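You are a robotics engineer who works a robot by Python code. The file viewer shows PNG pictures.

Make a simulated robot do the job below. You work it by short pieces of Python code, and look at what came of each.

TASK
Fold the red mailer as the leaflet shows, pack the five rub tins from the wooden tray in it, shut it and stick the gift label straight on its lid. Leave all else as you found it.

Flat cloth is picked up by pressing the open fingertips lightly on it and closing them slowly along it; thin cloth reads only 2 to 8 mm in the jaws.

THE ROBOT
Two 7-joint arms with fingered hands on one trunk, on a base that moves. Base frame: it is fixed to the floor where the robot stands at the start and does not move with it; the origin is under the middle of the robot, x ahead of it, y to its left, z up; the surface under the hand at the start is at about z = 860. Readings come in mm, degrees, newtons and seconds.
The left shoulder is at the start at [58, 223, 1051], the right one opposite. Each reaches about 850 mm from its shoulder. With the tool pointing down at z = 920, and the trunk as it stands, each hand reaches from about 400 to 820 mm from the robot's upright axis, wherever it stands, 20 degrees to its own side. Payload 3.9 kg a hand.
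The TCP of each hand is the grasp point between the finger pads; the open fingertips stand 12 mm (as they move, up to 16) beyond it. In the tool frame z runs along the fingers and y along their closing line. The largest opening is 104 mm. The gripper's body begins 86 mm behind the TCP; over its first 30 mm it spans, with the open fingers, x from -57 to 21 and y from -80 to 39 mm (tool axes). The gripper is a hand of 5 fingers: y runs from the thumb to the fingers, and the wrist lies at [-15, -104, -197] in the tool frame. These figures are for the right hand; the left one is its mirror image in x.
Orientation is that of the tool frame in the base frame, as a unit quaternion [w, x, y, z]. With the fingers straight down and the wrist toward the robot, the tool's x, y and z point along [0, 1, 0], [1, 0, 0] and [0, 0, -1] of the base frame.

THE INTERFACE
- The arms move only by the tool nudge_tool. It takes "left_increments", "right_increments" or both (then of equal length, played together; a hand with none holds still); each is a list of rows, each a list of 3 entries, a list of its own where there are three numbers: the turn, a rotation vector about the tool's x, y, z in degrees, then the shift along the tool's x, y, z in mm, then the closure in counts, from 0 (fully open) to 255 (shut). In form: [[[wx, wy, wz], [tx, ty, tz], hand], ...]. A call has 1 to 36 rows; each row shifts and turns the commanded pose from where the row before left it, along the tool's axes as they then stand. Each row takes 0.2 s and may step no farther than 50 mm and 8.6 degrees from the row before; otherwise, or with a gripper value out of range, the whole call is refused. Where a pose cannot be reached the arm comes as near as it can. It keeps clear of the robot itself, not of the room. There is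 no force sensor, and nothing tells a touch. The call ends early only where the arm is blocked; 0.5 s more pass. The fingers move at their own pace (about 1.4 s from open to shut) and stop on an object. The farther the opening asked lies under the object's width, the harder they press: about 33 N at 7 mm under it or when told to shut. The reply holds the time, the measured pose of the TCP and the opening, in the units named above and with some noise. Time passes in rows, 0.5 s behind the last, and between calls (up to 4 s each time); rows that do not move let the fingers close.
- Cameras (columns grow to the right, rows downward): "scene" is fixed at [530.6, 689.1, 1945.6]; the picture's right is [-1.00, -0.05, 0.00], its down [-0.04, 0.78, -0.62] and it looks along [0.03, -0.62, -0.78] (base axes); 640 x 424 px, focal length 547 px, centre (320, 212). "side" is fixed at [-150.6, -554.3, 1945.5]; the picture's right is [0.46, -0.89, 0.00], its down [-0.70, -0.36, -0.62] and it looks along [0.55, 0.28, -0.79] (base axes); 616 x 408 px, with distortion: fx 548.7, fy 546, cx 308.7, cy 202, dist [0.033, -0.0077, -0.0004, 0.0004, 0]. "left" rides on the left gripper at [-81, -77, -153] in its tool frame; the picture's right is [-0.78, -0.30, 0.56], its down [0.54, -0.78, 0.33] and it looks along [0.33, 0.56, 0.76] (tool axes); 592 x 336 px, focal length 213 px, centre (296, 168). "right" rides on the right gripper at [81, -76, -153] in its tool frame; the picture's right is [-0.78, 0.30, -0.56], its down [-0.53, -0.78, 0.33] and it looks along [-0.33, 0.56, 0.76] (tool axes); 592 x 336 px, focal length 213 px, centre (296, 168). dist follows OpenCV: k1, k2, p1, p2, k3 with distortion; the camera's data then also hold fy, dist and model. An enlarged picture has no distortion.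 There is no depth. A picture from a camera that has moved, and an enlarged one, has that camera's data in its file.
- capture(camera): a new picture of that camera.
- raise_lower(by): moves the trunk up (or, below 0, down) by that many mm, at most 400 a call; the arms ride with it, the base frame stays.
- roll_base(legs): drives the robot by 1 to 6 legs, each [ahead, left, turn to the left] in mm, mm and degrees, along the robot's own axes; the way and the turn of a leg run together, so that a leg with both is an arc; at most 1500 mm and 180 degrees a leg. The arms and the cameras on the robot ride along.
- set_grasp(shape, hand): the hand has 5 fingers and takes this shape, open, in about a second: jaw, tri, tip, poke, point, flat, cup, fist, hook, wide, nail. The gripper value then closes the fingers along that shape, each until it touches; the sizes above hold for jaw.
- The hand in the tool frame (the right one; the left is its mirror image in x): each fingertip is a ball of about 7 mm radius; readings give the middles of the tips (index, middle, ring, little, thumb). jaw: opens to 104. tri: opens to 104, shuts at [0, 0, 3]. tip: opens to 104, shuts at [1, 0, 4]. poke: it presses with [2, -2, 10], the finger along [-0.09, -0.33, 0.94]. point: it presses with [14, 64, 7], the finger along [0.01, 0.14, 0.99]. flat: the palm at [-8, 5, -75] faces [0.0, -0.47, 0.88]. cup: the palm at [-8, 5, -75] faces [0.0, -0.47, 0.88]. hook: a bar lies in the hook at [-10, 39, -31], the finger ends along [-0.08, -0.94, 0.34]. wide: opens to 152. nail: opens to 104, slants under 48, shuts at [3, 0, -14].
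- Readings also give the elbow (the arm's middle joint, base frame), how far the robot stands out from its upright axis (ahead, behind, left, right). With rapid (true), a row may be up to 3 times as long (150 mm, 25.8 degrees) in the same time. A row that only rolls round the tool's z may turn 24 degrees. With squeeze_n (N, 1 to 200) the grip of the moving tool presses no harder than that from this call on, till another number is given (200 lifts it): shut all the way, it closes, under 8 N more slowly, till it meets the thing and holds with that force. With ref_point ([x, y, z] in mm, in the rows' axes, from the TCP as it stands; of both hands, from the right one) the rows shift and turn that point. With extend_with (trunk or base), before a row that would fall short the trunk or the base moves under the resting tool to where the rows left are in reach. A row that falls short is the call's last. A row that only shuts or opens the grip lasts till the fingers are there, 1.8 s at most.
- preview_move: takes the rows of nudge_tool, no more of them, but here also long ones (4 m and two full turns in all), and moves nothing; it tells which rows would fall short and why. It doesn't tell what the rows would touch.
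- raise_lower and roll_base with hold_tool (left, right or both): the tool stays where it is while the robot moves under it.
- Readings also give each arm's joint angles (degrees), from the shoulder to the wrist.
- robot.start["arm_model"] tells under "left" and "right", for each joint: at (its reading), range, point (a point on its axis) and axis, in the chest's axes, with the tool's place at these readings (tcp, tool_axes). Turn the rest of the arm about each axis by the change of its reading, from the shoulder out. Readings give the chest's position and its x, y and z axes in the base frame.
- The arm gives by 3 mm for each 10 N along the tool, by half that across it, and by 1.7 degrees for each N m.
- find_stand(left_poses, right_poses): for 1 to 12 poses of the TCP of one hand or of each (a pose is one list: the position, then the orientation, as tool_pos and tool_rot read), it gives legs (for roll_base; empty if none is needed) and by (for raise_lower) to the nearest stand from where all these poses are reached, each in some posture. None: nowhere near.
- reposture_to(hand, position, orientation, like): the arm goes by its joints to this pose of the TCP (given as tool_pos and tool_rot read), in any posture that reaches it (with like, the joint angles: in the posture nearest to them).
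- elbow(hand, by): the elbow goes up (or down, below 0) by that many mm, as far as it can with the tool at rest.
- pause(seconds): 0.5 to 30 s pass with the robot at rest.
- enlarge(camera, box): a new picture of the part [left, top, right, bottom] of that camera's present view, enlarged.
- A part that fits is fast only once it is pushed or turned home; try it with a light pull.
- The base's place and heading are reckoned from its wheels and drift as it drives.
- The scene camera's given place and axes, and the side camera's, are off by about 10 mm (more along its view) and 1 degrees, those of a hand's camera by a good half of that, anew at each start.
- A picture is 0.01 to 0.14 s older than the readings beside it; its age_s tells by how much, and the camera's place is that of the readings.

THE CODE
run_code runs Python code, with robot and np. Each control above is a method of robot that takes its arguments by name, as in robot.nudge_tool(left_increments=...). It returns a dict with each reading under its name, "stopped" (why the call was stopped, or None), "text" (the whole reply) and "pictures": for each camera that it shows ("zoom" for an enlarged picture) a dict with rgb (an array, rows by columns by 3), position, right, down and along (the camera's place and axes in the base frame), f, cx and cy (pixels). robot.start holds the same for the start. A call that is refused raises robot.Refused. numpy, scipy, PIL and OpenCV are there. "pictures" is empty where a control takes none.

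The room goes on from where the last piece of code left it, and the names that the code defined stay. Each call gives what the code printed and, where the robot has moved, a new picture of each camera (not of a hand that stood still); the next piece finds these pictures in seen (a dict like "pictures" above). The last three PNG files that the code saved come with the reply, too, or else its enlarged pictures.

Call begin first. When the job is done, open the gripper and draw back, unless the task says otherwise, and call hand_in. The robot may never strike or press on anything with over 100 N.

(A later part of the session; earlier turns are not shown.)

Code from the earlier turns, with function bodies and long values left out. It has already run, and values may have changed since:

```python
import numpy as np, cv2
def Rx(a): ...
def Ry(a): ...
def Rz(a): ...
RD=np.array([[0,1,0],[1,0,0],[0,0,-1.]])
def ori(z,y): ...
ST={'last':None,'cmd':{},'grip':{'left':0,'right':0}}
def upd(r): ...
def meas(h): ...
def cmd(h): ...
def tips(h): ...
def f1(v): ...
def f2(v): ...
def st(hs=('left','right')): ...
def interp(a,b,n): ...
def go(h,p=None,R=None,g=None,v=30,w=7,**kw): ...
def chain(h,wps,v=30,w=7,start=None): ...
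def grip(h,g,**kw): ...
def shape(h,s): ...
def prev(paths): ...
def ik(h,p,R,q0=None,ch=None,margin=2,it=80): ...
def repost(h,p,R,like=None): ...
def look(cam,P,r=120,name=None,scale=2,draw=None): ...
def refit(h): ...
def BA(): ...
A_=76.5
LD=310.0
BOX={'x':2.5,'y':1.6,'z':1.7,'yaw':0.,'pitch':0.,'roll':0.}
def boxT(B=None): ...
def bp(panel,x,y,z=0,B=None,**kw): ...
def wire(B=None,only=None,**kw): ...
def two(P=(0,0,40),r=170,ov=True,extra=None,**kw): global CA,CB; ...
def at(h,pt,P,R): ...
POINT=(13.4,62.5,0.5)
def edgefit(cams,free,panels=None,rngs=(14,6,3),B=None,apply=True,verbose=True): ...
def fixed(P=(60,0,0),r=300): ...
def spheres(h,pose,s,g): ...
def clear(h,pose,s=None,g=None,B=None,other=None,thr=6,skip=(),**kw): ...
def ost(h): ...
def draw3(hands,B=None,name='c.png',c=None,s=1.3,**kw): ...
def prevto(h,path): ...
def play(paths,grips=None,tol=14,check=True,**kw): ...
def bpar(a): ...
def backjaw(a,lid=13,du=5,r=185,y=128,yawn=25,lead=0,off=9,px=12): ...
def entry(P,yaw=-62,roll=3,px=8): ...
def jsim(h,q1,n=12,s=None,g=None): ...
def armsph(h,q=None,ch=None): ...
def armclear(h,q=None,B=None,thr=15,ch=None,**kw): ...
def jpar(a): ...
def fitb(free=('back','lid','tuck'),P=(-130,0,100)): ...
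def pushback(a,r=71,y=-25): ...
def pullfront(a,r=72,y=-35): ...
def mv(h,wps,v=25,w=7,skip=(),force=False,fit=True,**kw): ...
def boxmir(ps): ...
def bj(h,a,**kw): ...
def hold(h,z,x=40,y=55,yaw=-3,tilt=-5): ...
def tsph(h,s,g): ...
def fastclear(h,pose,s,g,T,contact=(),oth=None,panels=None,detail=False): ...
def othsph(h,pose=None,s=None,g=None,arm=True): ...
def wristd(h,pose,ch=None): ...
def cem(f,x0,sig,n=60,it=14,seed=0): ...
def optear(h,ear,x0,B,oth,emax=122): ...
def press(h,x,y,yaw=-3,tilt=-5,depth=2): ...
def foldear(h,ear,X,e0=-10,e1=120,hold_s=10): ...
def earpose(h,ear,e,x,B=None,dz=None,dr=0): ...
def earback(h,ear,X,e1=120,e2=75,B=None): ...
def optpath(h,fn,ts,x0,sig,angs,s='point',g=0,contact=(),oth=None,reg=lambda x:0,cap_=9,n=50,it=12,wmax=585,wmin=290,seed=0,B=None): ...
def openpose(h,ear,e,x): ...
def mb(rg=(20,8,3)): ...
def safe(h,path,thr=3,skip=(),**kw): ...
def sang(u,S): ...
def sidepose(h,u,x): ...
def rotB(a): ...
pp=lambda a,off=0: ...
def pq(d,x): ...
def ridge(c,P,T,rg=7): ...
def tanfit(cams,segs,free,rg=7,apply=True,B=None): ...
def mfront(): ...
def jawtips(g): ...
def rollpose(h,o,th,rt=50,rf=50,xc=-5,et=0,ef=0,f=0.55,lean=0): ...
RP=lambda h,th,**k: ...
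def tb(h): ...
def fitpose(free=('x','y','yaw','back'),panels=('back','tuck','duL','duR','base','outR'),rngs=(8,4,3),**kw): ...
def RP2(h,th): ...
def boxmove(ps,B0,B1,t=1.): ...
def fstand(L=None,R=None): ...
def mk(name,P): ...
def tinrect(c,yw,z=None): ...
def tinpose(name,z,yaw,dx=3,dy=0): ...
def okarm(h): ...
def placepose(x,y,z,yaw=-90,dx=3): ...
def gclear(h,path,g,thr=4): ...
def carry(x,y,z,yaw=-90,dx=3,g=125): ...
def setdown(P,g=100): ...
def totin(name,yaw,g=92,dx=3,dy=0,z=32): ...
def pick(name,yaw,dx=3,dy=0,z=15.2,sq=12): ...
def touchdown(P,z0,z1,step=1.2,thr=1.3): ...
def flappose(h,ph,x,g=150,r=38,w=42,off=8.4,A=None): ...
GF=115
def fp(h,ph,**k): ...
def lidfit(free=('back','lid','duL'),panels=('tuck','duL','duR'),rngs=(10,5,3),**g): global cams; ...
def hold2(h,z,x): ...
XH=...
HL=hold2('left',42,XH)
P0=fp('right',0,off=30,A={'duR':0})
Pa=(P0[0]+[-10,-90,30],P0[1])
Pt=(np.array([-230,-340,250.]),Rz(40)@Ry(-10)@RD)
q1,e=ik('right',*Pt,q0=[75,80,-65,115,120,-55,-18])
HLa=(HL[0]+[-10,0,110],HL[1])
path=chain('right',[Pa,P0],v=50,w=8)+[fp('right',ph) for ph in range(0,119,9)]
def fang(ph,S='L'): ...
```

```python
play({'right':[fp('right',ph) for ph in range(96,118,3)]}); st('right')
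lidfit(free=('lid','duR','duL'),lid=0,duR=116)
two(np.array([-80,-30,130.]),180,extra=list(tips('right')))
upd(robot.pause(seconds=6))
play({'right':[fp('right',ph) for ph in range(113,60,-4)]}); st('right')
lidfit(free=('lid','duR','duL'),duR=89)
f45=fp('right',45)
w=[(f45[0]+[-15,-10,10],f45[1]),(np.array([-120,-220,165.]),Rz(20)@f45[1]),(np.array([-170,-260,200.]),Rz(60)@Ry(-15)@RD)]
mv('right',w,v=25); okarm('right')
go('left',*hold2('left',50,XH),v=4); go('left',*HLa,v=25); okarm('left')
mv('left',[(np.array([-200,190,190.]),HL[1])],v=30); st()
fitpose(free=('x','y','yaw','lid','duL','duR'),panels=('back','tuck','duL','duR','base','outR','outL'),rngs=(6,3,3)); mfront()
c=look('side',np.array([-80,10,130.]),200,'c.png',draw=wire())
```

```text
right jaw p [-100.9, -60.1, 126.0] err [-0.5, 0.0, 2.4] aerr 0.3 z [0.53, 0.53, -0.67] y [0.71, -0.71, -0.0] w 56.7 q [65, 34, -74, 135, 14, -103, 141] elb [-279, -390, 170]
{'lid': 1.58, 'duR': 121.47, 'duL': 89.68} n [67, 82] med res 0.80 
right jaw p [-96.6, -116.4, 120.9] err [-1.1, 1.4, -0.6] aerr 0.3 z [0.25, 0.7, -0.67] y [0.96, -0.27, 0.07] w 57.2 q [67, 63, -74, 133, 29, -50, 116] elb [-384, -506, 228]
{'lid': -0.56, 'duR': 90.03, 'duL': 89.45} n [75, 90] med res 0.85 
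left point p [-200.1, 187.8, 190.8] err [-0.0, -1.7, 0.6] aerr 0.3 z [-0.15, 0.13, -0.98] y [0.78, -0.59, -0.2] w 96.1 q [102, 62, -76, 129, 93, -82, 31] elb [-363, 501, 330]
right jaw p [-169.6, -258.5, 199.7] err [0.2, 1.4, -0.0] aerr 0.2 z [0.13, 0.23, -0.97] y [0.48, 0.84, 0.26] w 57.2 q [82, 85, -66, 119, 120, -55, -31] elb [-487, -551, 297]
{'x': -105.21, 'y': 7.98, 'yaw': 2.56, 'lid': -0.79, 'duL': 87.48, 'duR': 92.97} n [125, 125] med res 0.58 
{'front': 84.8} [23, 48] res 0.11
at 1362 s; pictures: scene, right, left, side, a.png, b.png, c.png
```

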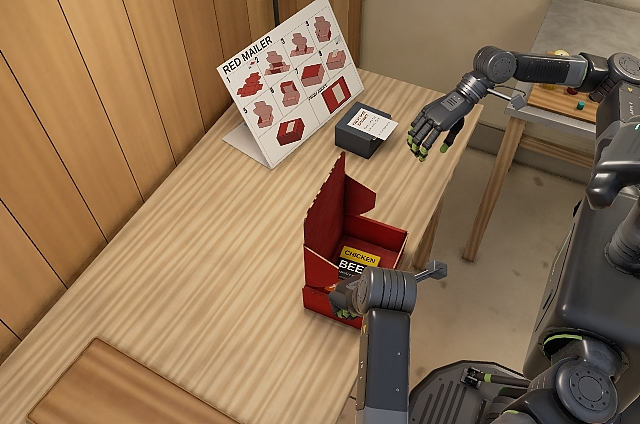

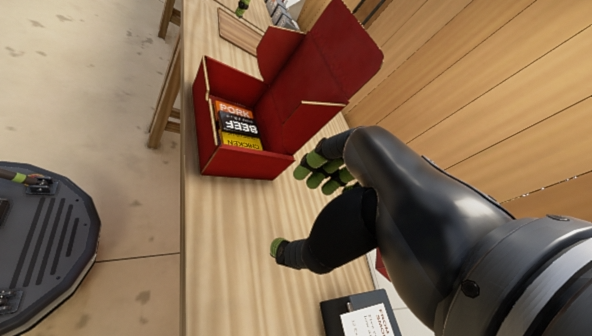

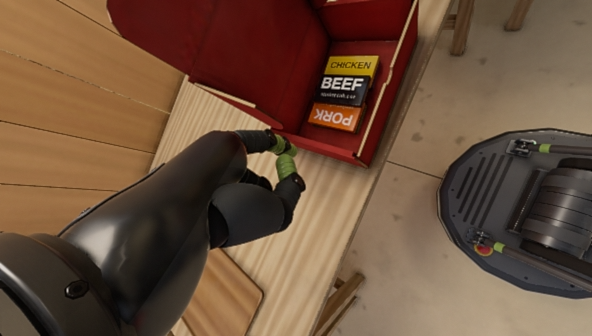

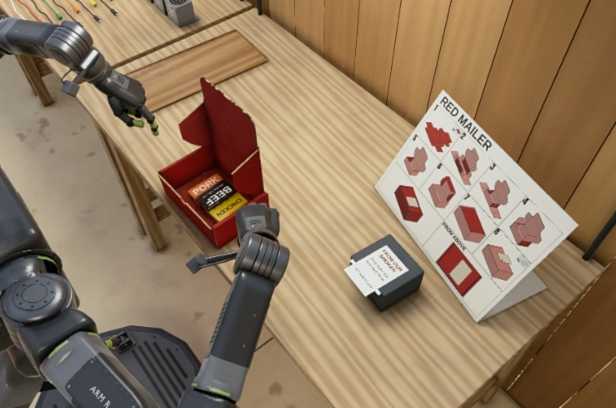

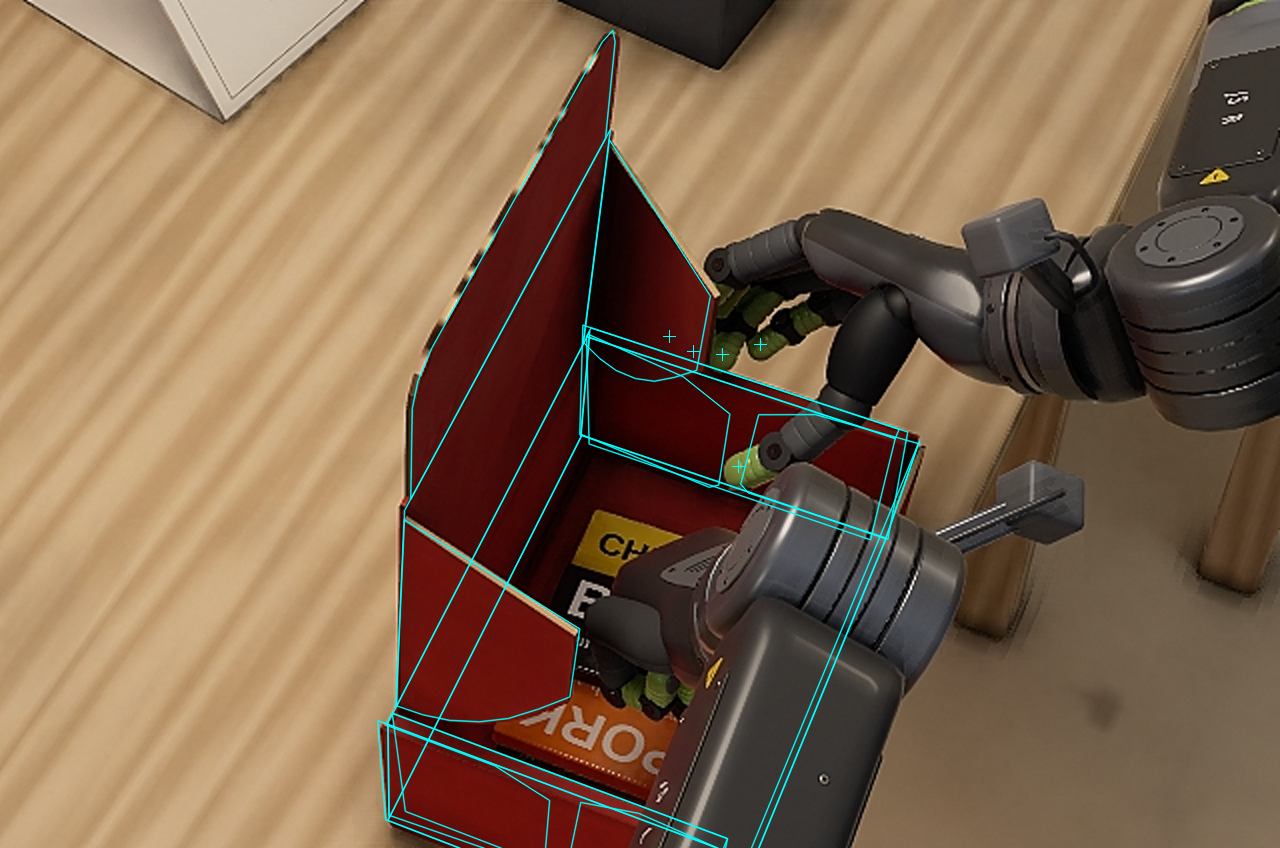

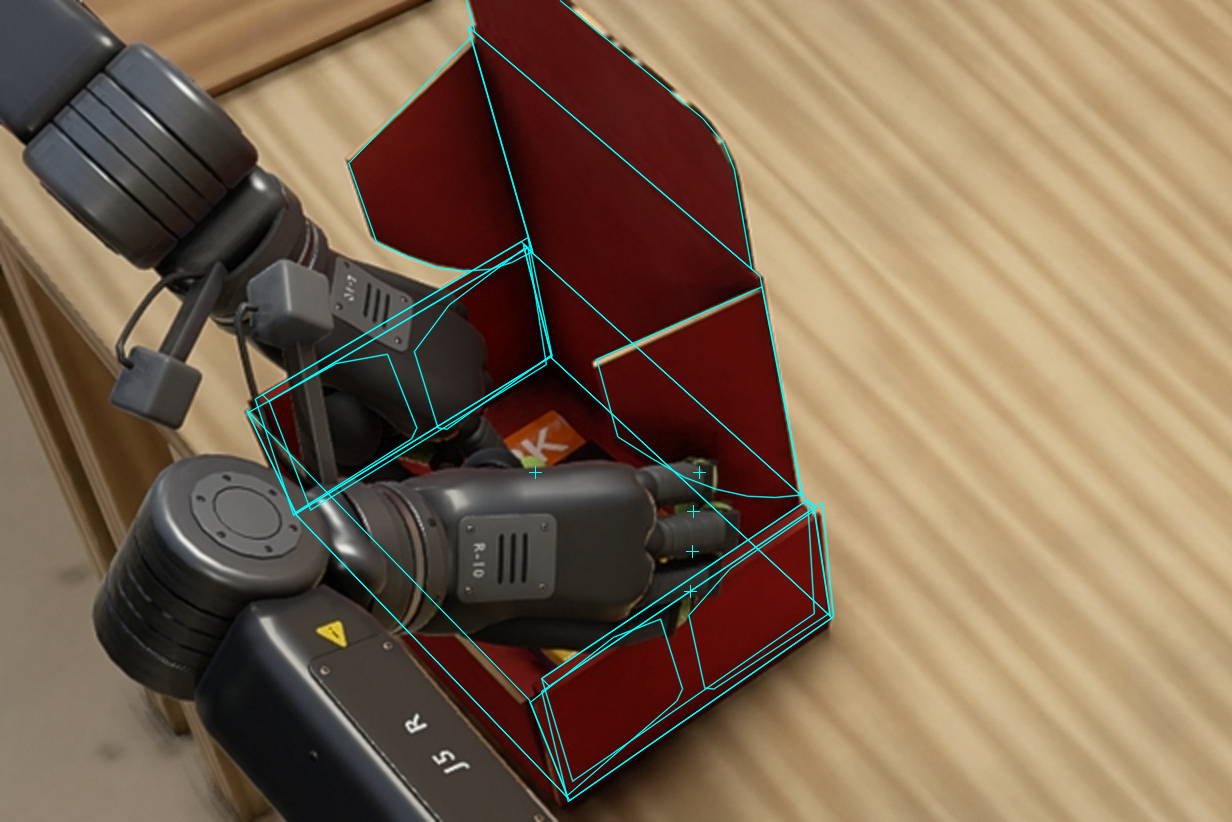

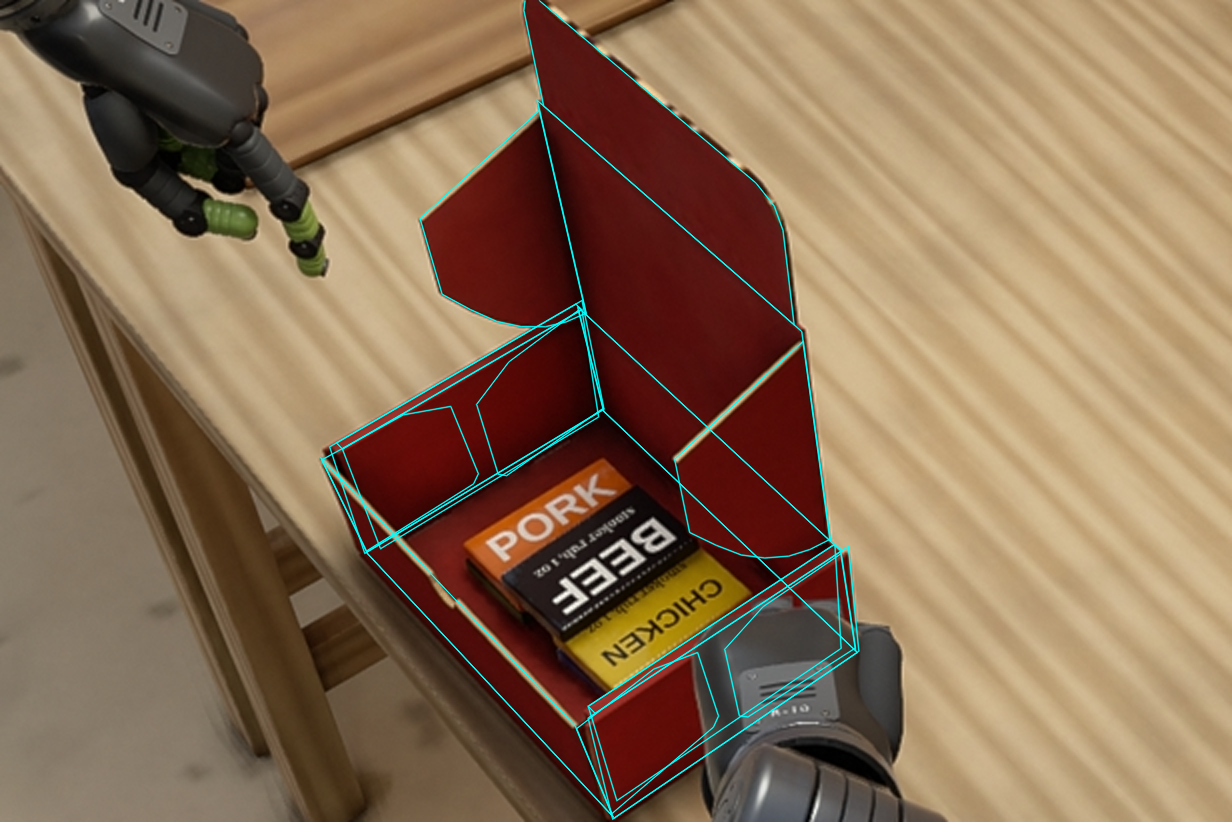

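```python
def tuckjaw(th,lam,alpha,g,dt=16,y=0,back=92,gap=0):
    A=dict(back=back,lid=lam-(back-90),tuck=th); R,t=boxT(dict(BOX,**A))['tuck']
    Rr=ori(-R[:,0],-R[:,2])@Rx(-alpha)
    return at('left',jawtips(g)[1],bp('tuck',LD+dt,y,8.4+gap,**A),Rr),A
for g in (255,235,215):
    for al in (0,8,12,16,20,24,28):
        ps,A=tuckjaw(60,8,al,g); c=clear('left',ps,'jaw',g,thr=2,**A); print(g,al,f2(ps[1][:,2]),c)
def stoppose(x,back=92,off=8.6):
    R=Rz(BOX['yaw']+x[2])@Ry(x[3])@Rx(x[4])@RD
    return at('right',POINT,bp('back',A_+x[0],x[1],-off,back=back),R)
sw=[spheres('left',tuckjaw(th,8,15,235)[0],'jaw',235) for th in (-15,20,50,75)]
oth=(np.vstack([s[0][::2] for s in sw]),np.concatenate([s[1][::2] for s in sw]))
XS=optpath('right',lambda t,x:stoppose(x),[-4,15,40,65],[62,-20,90,-20,-15],[6,15,15,15,12],lambda t:{'lid':t,'tuck':0 if t<0 else 90},contact=[('back',['i3'])],oth=oth,cap_=10,n=60,it=14,wmax=575,
   reg=lambda x:0.06*abs(x[1])+0.3*max(0,x[0]-68)+0.3*max(0,55-x[0]))
PS=stoppose(XS); q,e=ik('right',*PS); print(f1(q),e,wristd('right',PS),armclear('right',q,thr=40),clear('right',PS,'point',0,thr=14,lid=-4),f2(PS[1][:,2]),f2(PS[1][:,1]))
draw3([('left',tuckjaw(75,8,15,235)[0],'jaw',235),('right',PS,'point',0)],c=(-100,0,150),s=1.1,**tuckjaw(75,8,15,235)[1])
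```

```text
255 0 [0.93, 0.04, -0.37] {'tuck:i2': -3.1, 'tuck:i3': -3.3, 'tuck:l3': -1.3, 'tuck:m3': -4.3, 'tuck:r3': -3.3, 'tuck:t3': 0.2}
255 8 [0.97, 0.04, -0.24] {'tuck:i1': -2.0, 'tuck:i2': -5.2, 'tuck:i3': -4.4, 'tuck:l2': -0.1, 'tuck:l3': -3.5, 'tuck:m3': -4.3, 'tuck:r3': -3.9, 'tuck:t3': 0.2}
255 12 [0.98, 0.04, -0.17] {'tuck:i1': -4.8, 'tuck:i2': -6.3, 'tuck:i3': -5.5, 'tuck:l1': 0.1, 'tuck:l2': -2.2, 'tuck:l3': -4.8, 'tuck:m3': -4.4, 'tuck:r3': -4.2, 'tuck:t3': 0.2}
255 16 [0.99, 0.04, -0.1] {'tuck:i1': -7.7, 'tuck:i2': -7.5, 'tuck:i3': -6.7, 'tuck:l1': -3.4, 'tuck:l2': -4.4, 'tuck:l3': -6.1, 'tuck:m3': -4.5, 'tuck:r3': -4.7, 'tuck:t3': 0.2}
255 20 [1.0, 0.04, -0.03] {'tuck:i1': -8.3, 'tuck:i2': -8.8, 'tuck:i3': -8.0, 'tuck:l1': -7.4, 'tuck:l2': -6.7, 'tuck:l3': -7.4, 'tuck:m3': -4.7, 'tuck:r1': 0.5, 'tuck:r2': 1.6, 'tuck:r3': -5.2, 'tuck:t3': 0.3}
255 24 [1.0, 0.04, 0.03] {'tuck:i1': -5.1, 'tuck:i2': -7.6, 'tuck:i3': -7.6, 'tuck:l1': -9.2, 'tuck:l2': -8.7, 'tuck:l3': -7.9, 'tuck:m1': 0.4, 'tuck:m2': 1.9, 'tuck:m3': -5.0, 'tuck:r1': -2.9, 'tuck:r2': 0.3, 'tuck:r3': -5.7, 'tuck:t3': 0.3}
255 28 [0.99, 0.04, 0.1] {'tuck:i1': -2.2, 'tuck:i2': -6.3, 'tuck:i3': -7.5, 'tuck:l1': -5.5, 'tuck:l2': -6.3, 'tuck:l3': -5.9, 'tuck:m1': -3.0, 'tuck:m2': 0.7, 'tuck:m3': -5.4, 'tuck:r1': -6.2, 'tuck:r2': -1.2, 'tuck:r3': -6.3, 'tuck:t3': 0.3}
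235 0 [0.93, 0.04, -0.37] {'tuck:t3': 0.2}
235 8 [0.97, 0.04, -0.24] {'tuck:t3': 0.2}
235 12 [0.98, 0.04, -0.17] {'tuck:i1': 1.4, 'tuck:i2': 1.1, 'tuck:i3': 1.9, 'tuck:t3': 0.2}
235 16 [0.99, 0.04, -0.1] {'tuck:i1': -1.5, 'tuck:i2': -1.0, 'tuck:i3': 0.6, 'tuck:l1': 2.0, 'tuck:l3': 1.4, 'tuck:t3': 0.2}
235 20 [1.0, 0.04, -0.03] {'tuck:i1': -5.0, 'tuck:i2': -4.1, 'tuck:i3': -0.8, 'tuck:l1': -1.9, 'tuck:l2': -0.1, 'tuck:l3': -0.1, 'tuck:t3': 0.2}
235 24 [1.0, 0.04, 0.03] {'tuck:i1': -8.8, 'tuck:i2': -7.2, 'tuck:i3': -2.3, 'tuck:l1': -5.2, 'tuck:l2': -3.8, 'tuck:l3': -1.8, 'tuck:r3': 1.8, 'tuck:t3': 0.3}
235 28 [0.99, 0.04, 0.1] {'tuck:i1': -7.8, 'tuck:i2': -8.7, 'tuck:i3': -3.9, 'tuck:l1': -8.3, 'tuck:l2': -7.8, 'tuck:l3': -4.4, 'tuck:r1': -0.8, 'tuck:r3': 0.9, 'tuck:t3': 0.3}
215 0 [0.93, 0.04, -0.37] {'tuck:t3': 0.2}
215 8 [0.97, 0.04, -0.24] {'tuck:t3': 0.2}
215 12 [0.98, 0.04, -0.17] {'tuck:t3': 0.2}
215 16 [0.99, 0.04, -0.1] {'tuck:t3': 0.2}
215 20 [1.0, 0.04, -0.03] {'tuck:i1': 0.5, 'tuck:i2': 1.9, 'tuck:t3': 0.2}
215 24 [1.0, 0.04, 0.03] {'tuck:i1': -3.5, 'tuck:i2': -1.4, 'tuck:l1': 0.5, 'tuck:l2': 1.4, 'tuck:t3': 0.3}
215 28 [0.99, 0.04, 0.1] {'tuck:i1': -7.3, 'tuck:i2': -4.8, 'tuck:l1': -2.9, 'tuck:l2': -2.4, 'tuck:l3': 1.7, 'tuck:t3': 0.3}
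[60.4, -34.3, 105.8, 3.9, -5.9] ([(-3.4, 'lid:t2'), (0.9, 'lid:t3'), (1.2, 'lid:t3'), (1.3, 'back:i2')], 0.0)
[84.0, 20.5, -76.6, 56.6, 108.2, -80.0, -77.6] 0.11890078760211921 573.9216918095234 {} {'back:i1': 8.7, 'back:i2': 1.3, 'back:i3': -0.3, 'back:t2': 6.1, 'back:t3': 1.3, 'duR:palm': 4.7, 'duR:t1': 1.7, 'duR:t2': 4.5, 'lid:i1': 1.2, 'lid:i2': 1.7, 'lid:i3': 6.6, 'lid:palm': -3.3, 'lid:t1': 0.9, 'lid:t2': -3.4, 'lid:t3': -2.1} [0.12, -0.03, -0.99] [-0.31, 0.95, -0.07]
at 1362 s; pictures: c.png
```

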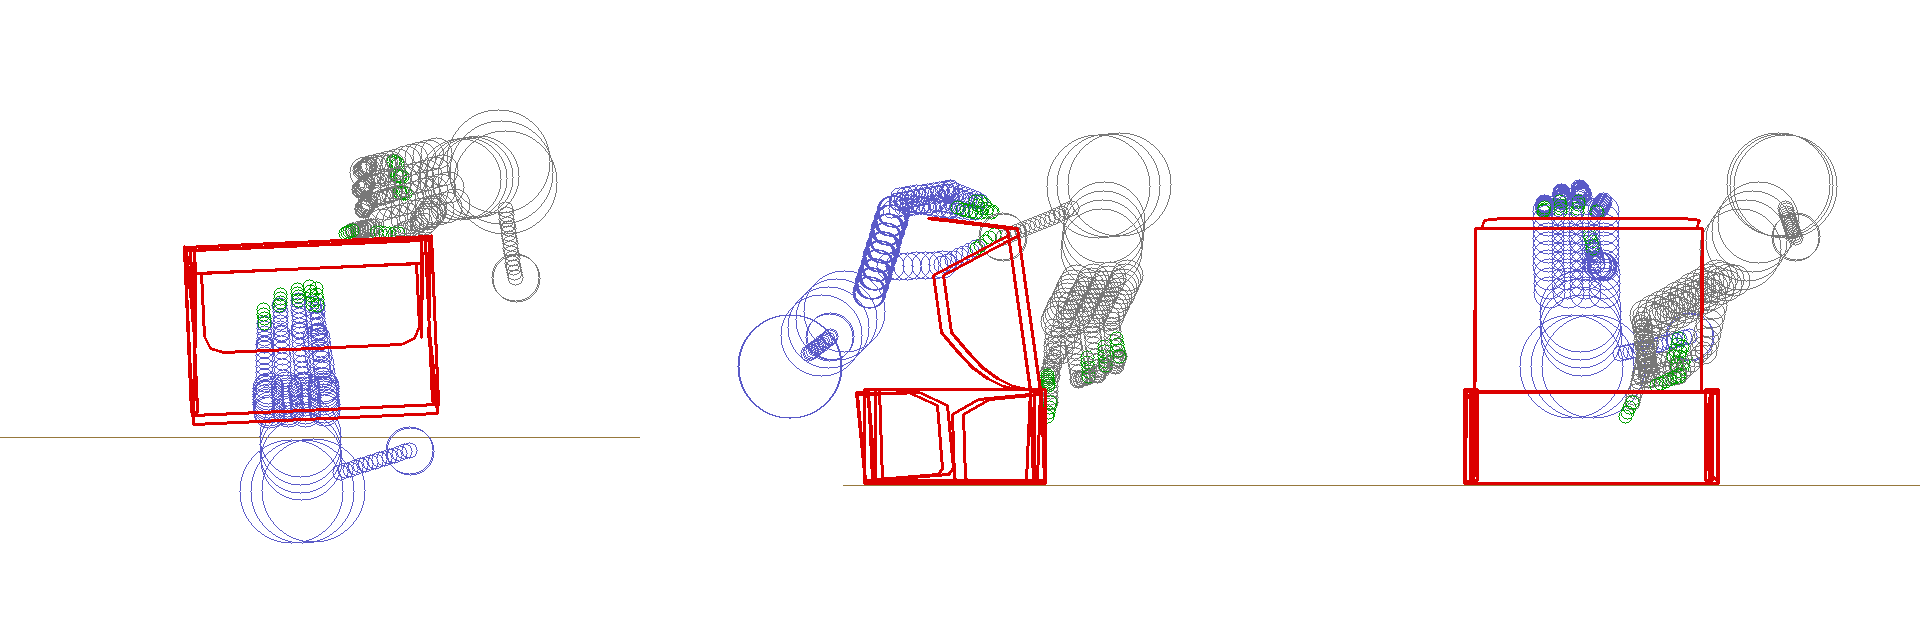

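```python
mv('right',[(np.array([-200,-330,230.]),cmd('right')[1])],v=30)
shape('left','jaw'); grip('left',170,squeeze_n=33)
GT=235; YT=5
def wr(u,lam1=10):
    al=min(u,14); return tuckjaw(u-al,np.interp(u,[14,45],[1.2,lam1]),al,GT,y=YT,gap=np.interp(u,[0,14],[3,0]))
W0=wr(0)[0]; Wa=(W0[0]+[0,0,95],W0[1]); Wb=(np.array([-150,120,340.]),Rz(-15)@RD)
pth=chain('left',[Wb,Wa,W0],v=50,w=8)+[wr(u)[0] for u in range(7,92,7)]
print(len(pth),prev({'left':pth})[:400]); print(safe('left',chain('left',[Wb,Wa,W0],v=8,w=4)))
q=None
for u in (0,30,60,75,90):
    ps,A=wr(u); q,e=ik('left',*ps,q0=q); print(u,f1(q),round(e,1),round(wristd('left',ps)),armclear('left',q,thr=40,**A),clear('left',ps,'jaw',GT,thr=30,skip=('tuck','lid'),**A))
```

```text
23 every row is in reach
left fingertips at the last pose, as now bent (base frame): [[520.0, 30.0, 1116.0], [526.0, 46.0, 1119.0], [528.0, 62.0, 1121.0], [523.0, 81.0, 1121.0], [526.0, 33.0, 1080.0]]
{}
0 [110.3, 19.2, -84.5, 93.4, 69.8, -91.3, 75.4] 0.0 462 {} {}
30 [111.9, 21.2, -96.9, 120.2, 34.0, -96.5, 101.1] 0.0 350 {} {}
60 [87.6, 18.9, -101.8, 126.3, -27.4, -112.7, 91.4] 0.1 321 {} {}
75 [82.9, 18.3, -108.9, 120.1, -49.1, -112.8, 92.2] 0.0 350 {} {}
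90 [79.0, 17.4, -113.4, 110.2, -67.0, -113.0, 95.3] 0.0 393 {'front:arm': 22.2, 'feL:arm': 27.9, 'outL:arm': 30.4, 'spL:arm': 32.3, 'inL:arm': 32.7} {'front:wr': 17.9}
at 1367 s; pictures: scene, right, left, side
```

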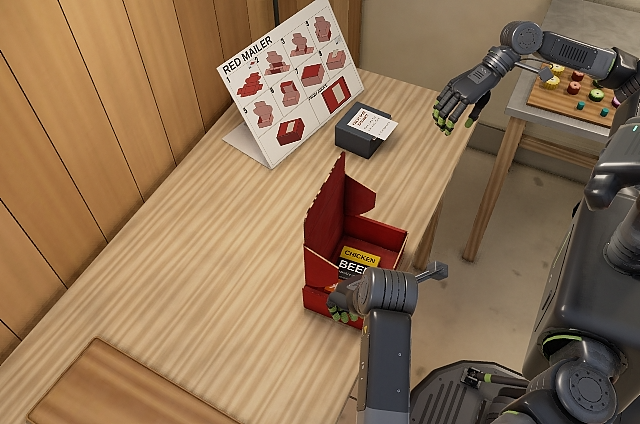

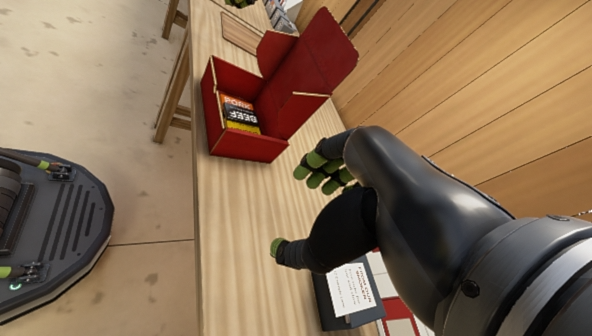

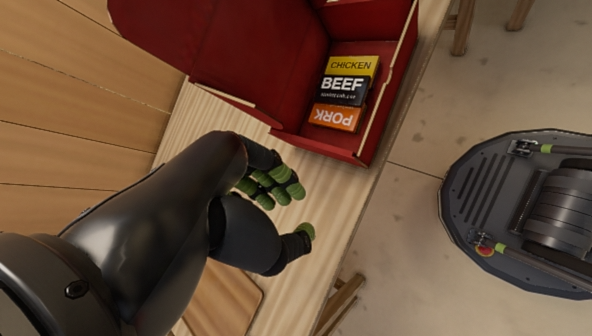

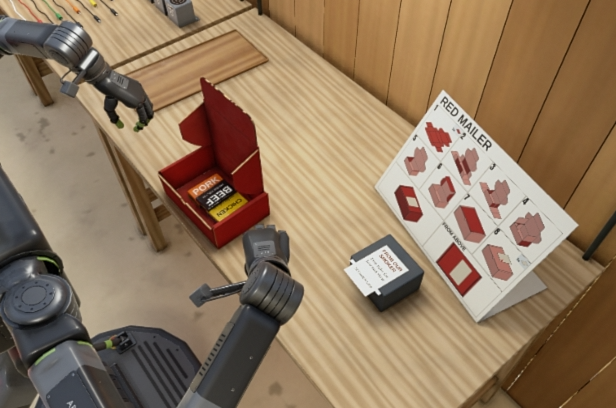

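```python
mv('left',[Wb,Wa],v=30); okarm('left')
lidfit(free=('lid','tuck','duL','duR'),rngs=(5,3,3))
c=look('left',bp('tuck',370,0),110,'c.png',draw=wire()+list(tips('left')))
st('left'); two(np.array([-40,10,260.]),150,extra=list(tips('left')))
```

```text
{'lid': -0.99, 'tuck': -0.06, 'duL': 87.78, 'duR': 90.05} n [49, 80] med res 0.37 
left jaw p [-34.5, 17.4, 349.2] err [0.1, 0.5, -0.0] aerr 0.2 z [0.02, -0.0, -1.0] y [1.0, 0.04, 0.02] w 35.9 q [121, 17, -82, 83, 79, -95, 68] elb [-249, 299, 444]
at 1370 s; pictures: scene, left, side, c.png, a.png, b.png
```

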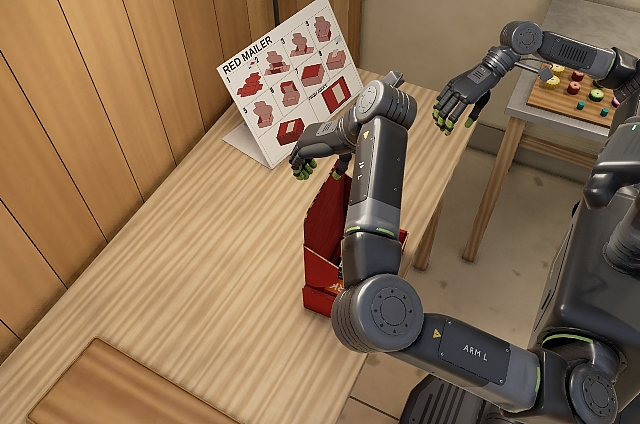

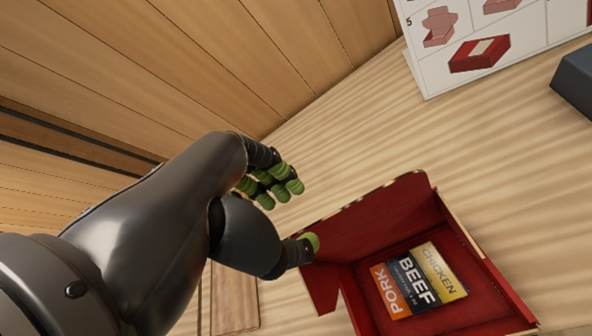

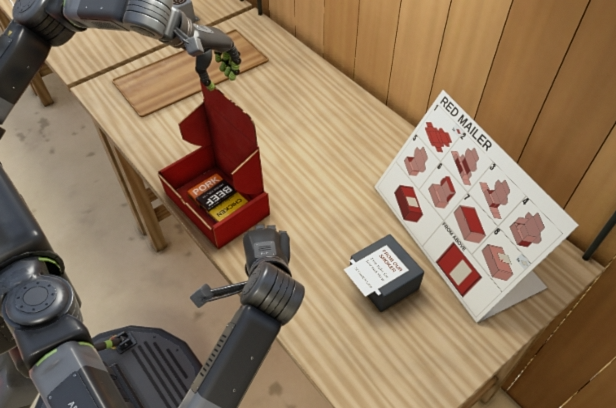

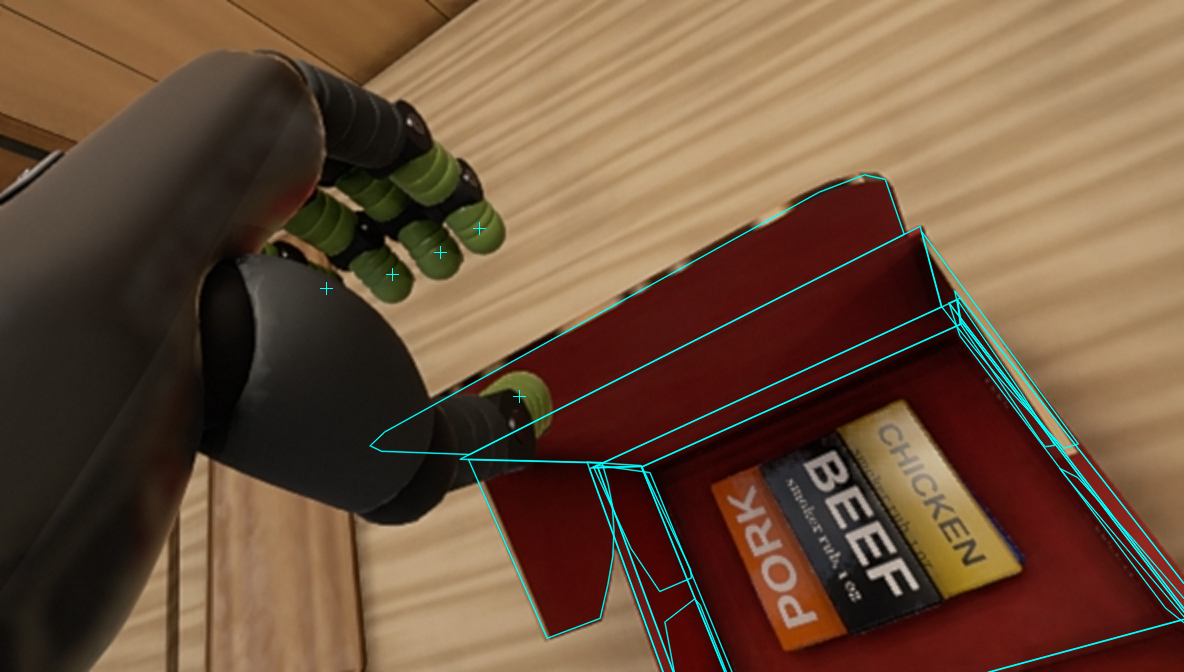

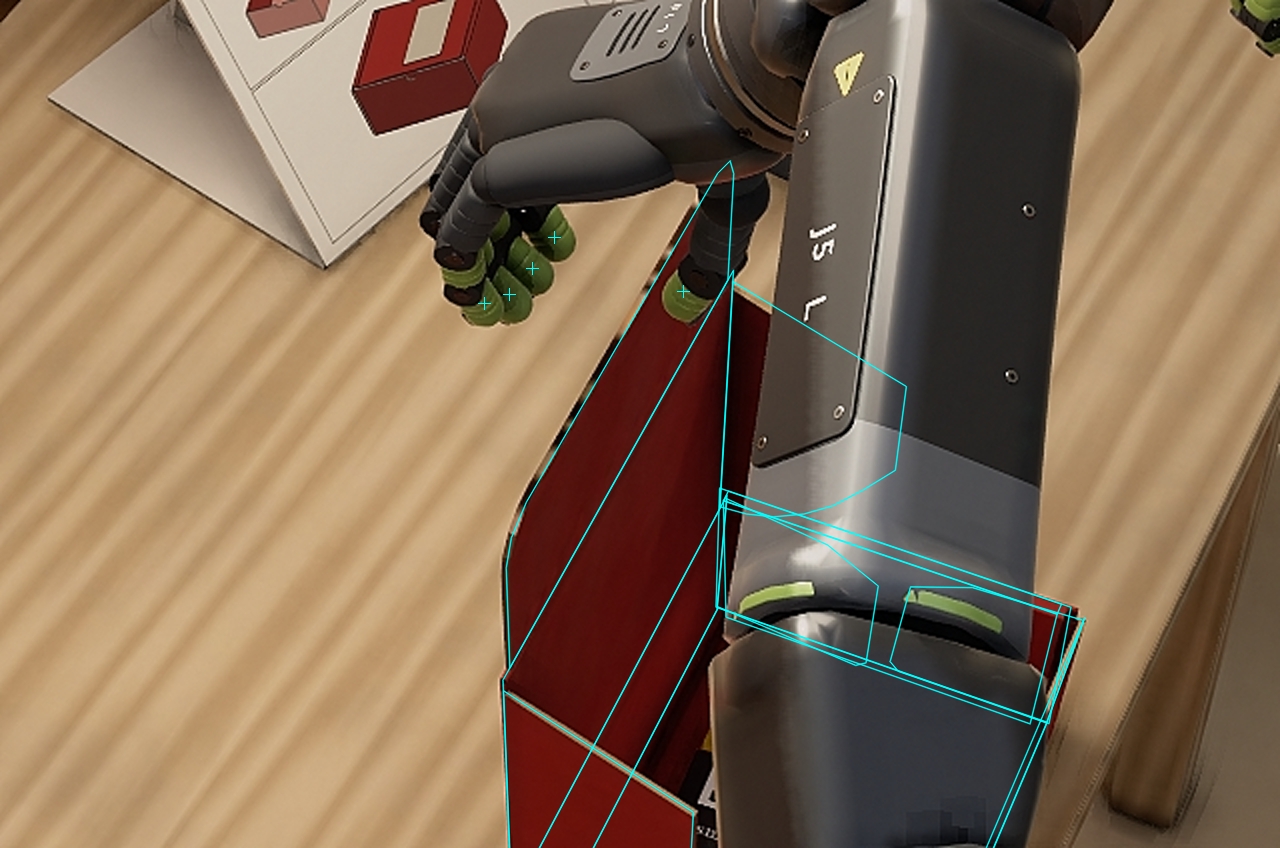

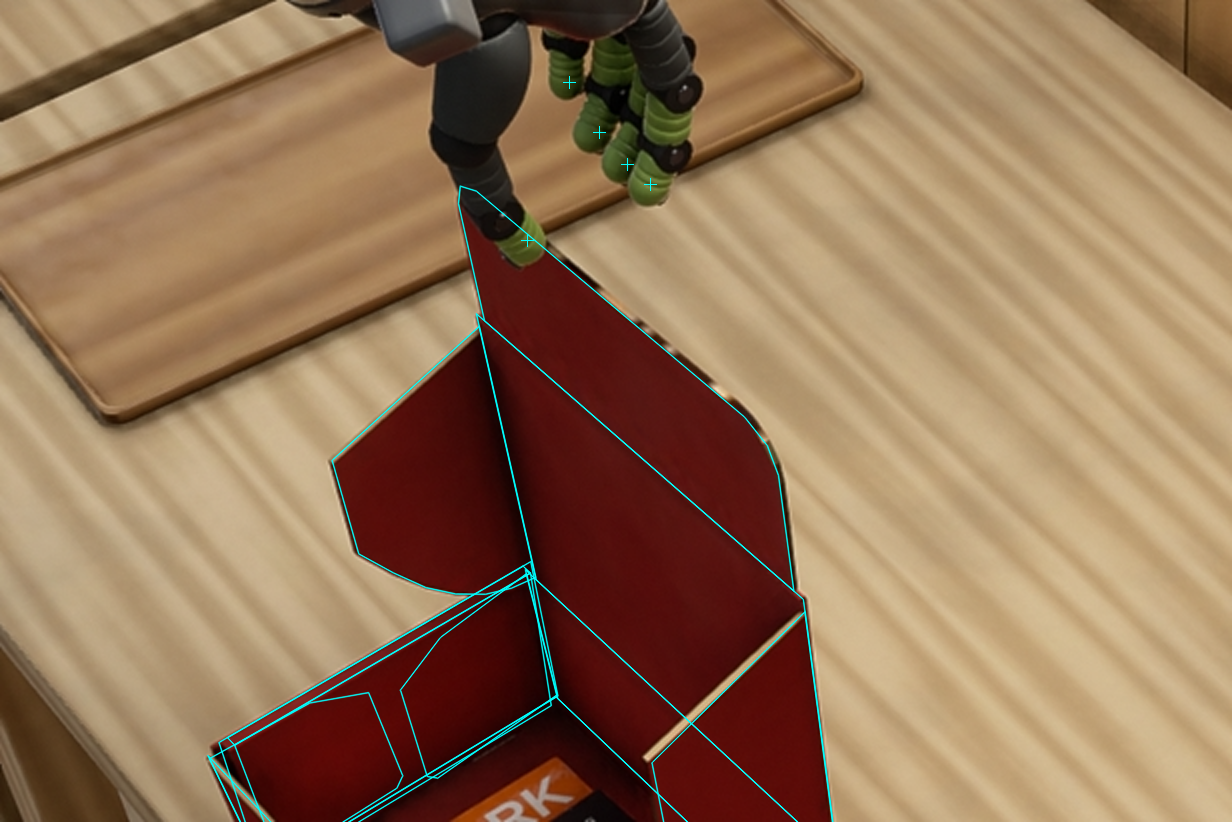

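```python
go('left',*W0,v=12); st('left')
grip('left',GT); print(ST['last']['left_gripper_width'],ST['last']['left_fingertips'])
play({'left':[wr(u)[0] for u in np.arange(3,51,3)]}); st('left'); print(ST['last']['left_fingertips'])
cams=fixed(bp('base',20,0,150),230); BOX.update(wr(48)[1])
edgefit(cams,['x','yaw','lid','tuck'],panels=['tuck','duL','duR','base','outR','outL','back'],rngs=(8,5,3))
two(np.array([-70,10,160.]),190,extra=list(tips('left')))
```

```text
left jaw p [-32.8, 15.6, 253.8] err [2.0, -0.6, -0.2] aerr 0.2 z [0.02, -0.0, -1.0] y [1.0, 0.05, 0.02] w 35.9 q [113, 20, -88, 94, 72, -88, 77] elb [-233, 312, 403]
8.8 [[-5.3, 9.2, 2.8], [10.8, 9.8, 2.7], [27.5, 8.9, 1.0], [42.6, 9.6, -11.8], [-0.7, -3.2, -0.6]]
left jaw p [-74.4, 14.0, 250.7] err [-3.3, -0.5, 0.4] aerr 0.7 z [0.84, 0.04, -0.53] y [0.53, 0.01, 0.85] w 7.9 q [113, 15, -113, 129, 10, -111, 115] elb [-226, 288, 396]
[[-6.9, 10.2, 3.4], [10.9, 11.0, 4.1], [27.9, 11.6, 0.0], [42.7, 13.8, -12.7], [-0.1, -13.6, 3.2]]
{'x': -105.69, 'yaw': 2.62, 'lid': 10.66, 'tuck': 22.66} n [95, 87] med res 0.31
at 1378 s; pictures: scene, left, side, a.png, b.png
```

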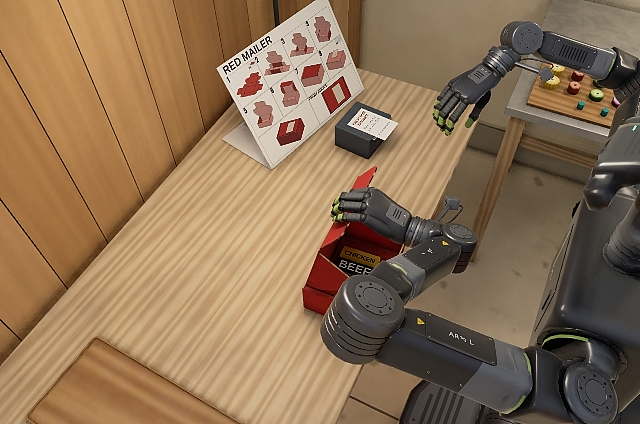

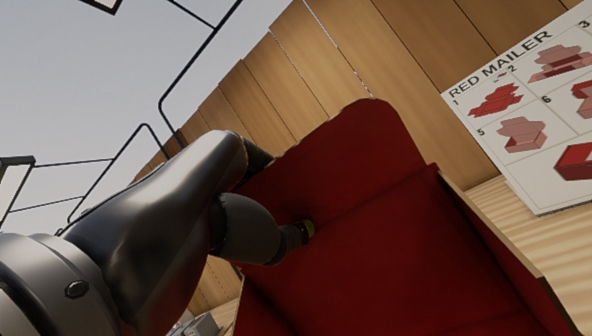

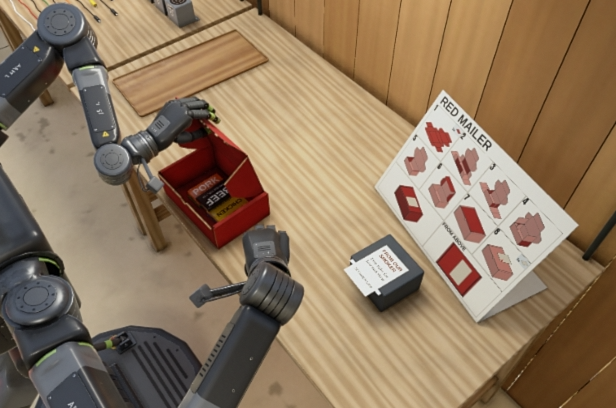

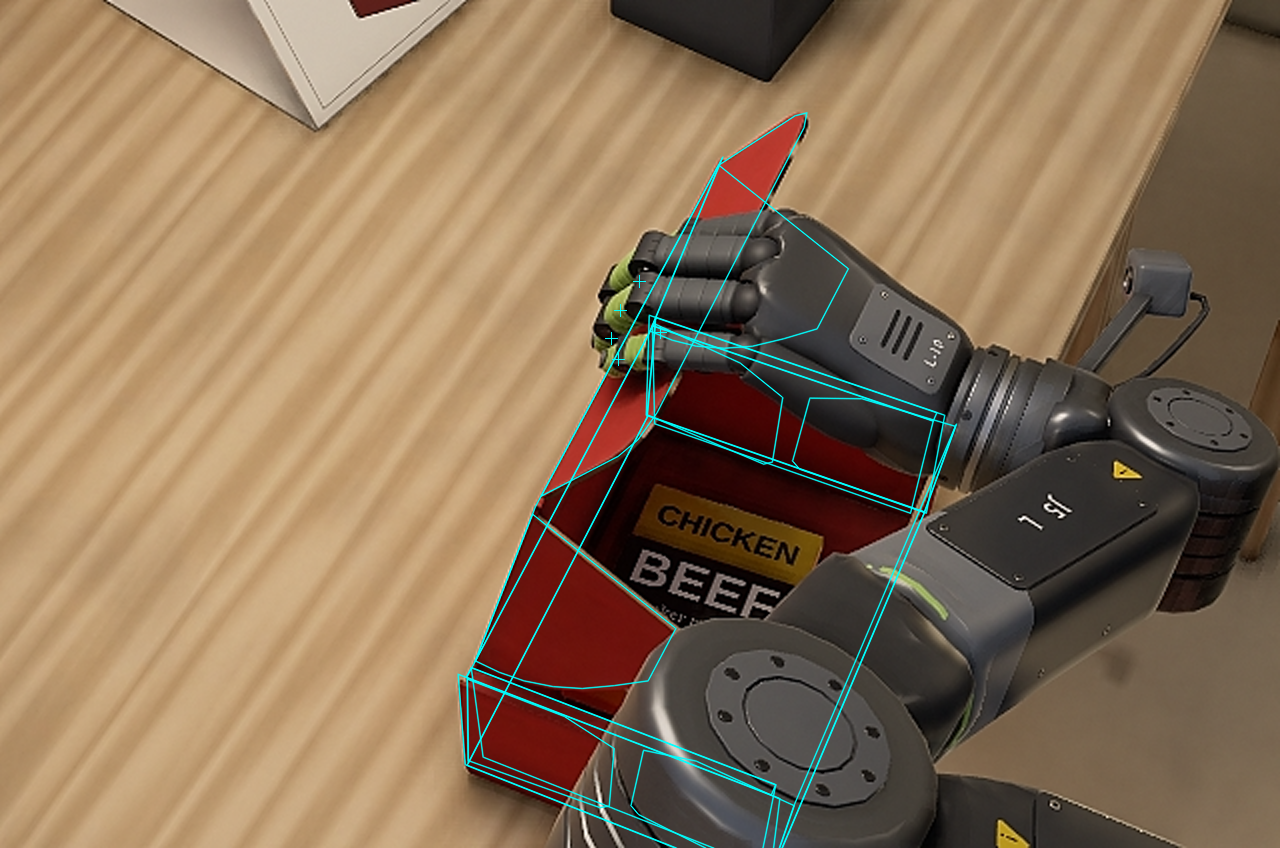

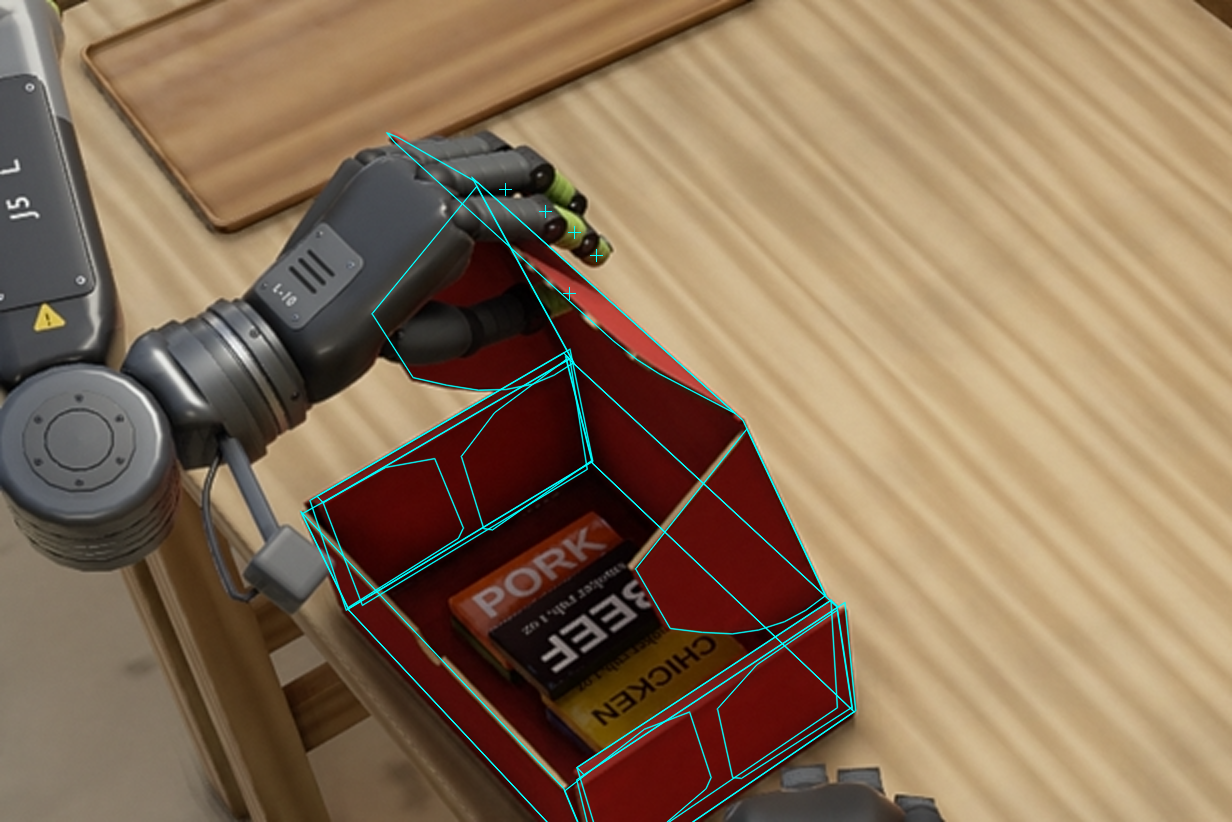

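```python
def wr2(rho,lam=9,al=17):
    return tuckjaw(rho-lam-al,lam,al,250,y=YT)
n0=wr2(60)[0]
play({'left':interp(cmd('left'),n0,4)},{'left':[240,245,250,250]},squeeze_n=20); print(ST['last']['left_gripper_width'],ST['last']['left_fingertips'])
play({'left':[wr2(r)[0] for r in np.arange(63,88,3)]}); st('left'); okarm('left'); print(ST['last']['left_fingertips'])
cams=fixed(bp('base',20,0,150),230); BOX.update(wr2(87)[1])
edgefit(cams,['x','yaw','lid','tuck'],panels=['tuck','duL','duR','base','outR','outL','back'],rngs=(8,5,3))
two(np.array([-90,10,160.]),190,extra=list(tips('left')))
```

```text
3.8 [[-6.0, 4.5, 2.5], [11.0, 7.0, 2.3], [26.8, 6.5, 0.0], [41.6, 11.9, -13.6], [-0.6, -8.2, 1.8]]
left jaw p [-78.8, 14.0, 238.9] err [-2.6, -0.3, -1.2] aerr 0.7 z [1.0, 0.05, -0.06] y [0.06, -0.01, 1.0] w 3.9 q [42, 18, -71, 119, -75, -77, 74] elb [-323, 307, 53]
[[-5.2, 5.8, 3.4], [11.0, 7.0, 2.3], [28.4, 6.1, 0.3], [41.4, 13.6, -13.2], [-0.6, -8.2, 1.8]]
{'x': -98.82, 'yaw': 4.15, 'lid': 10.45, 'tuck': 56.26} n [107, 78] med res 0.32
at 1383 s; pictures: scene, left, side, a.png, b.png
```

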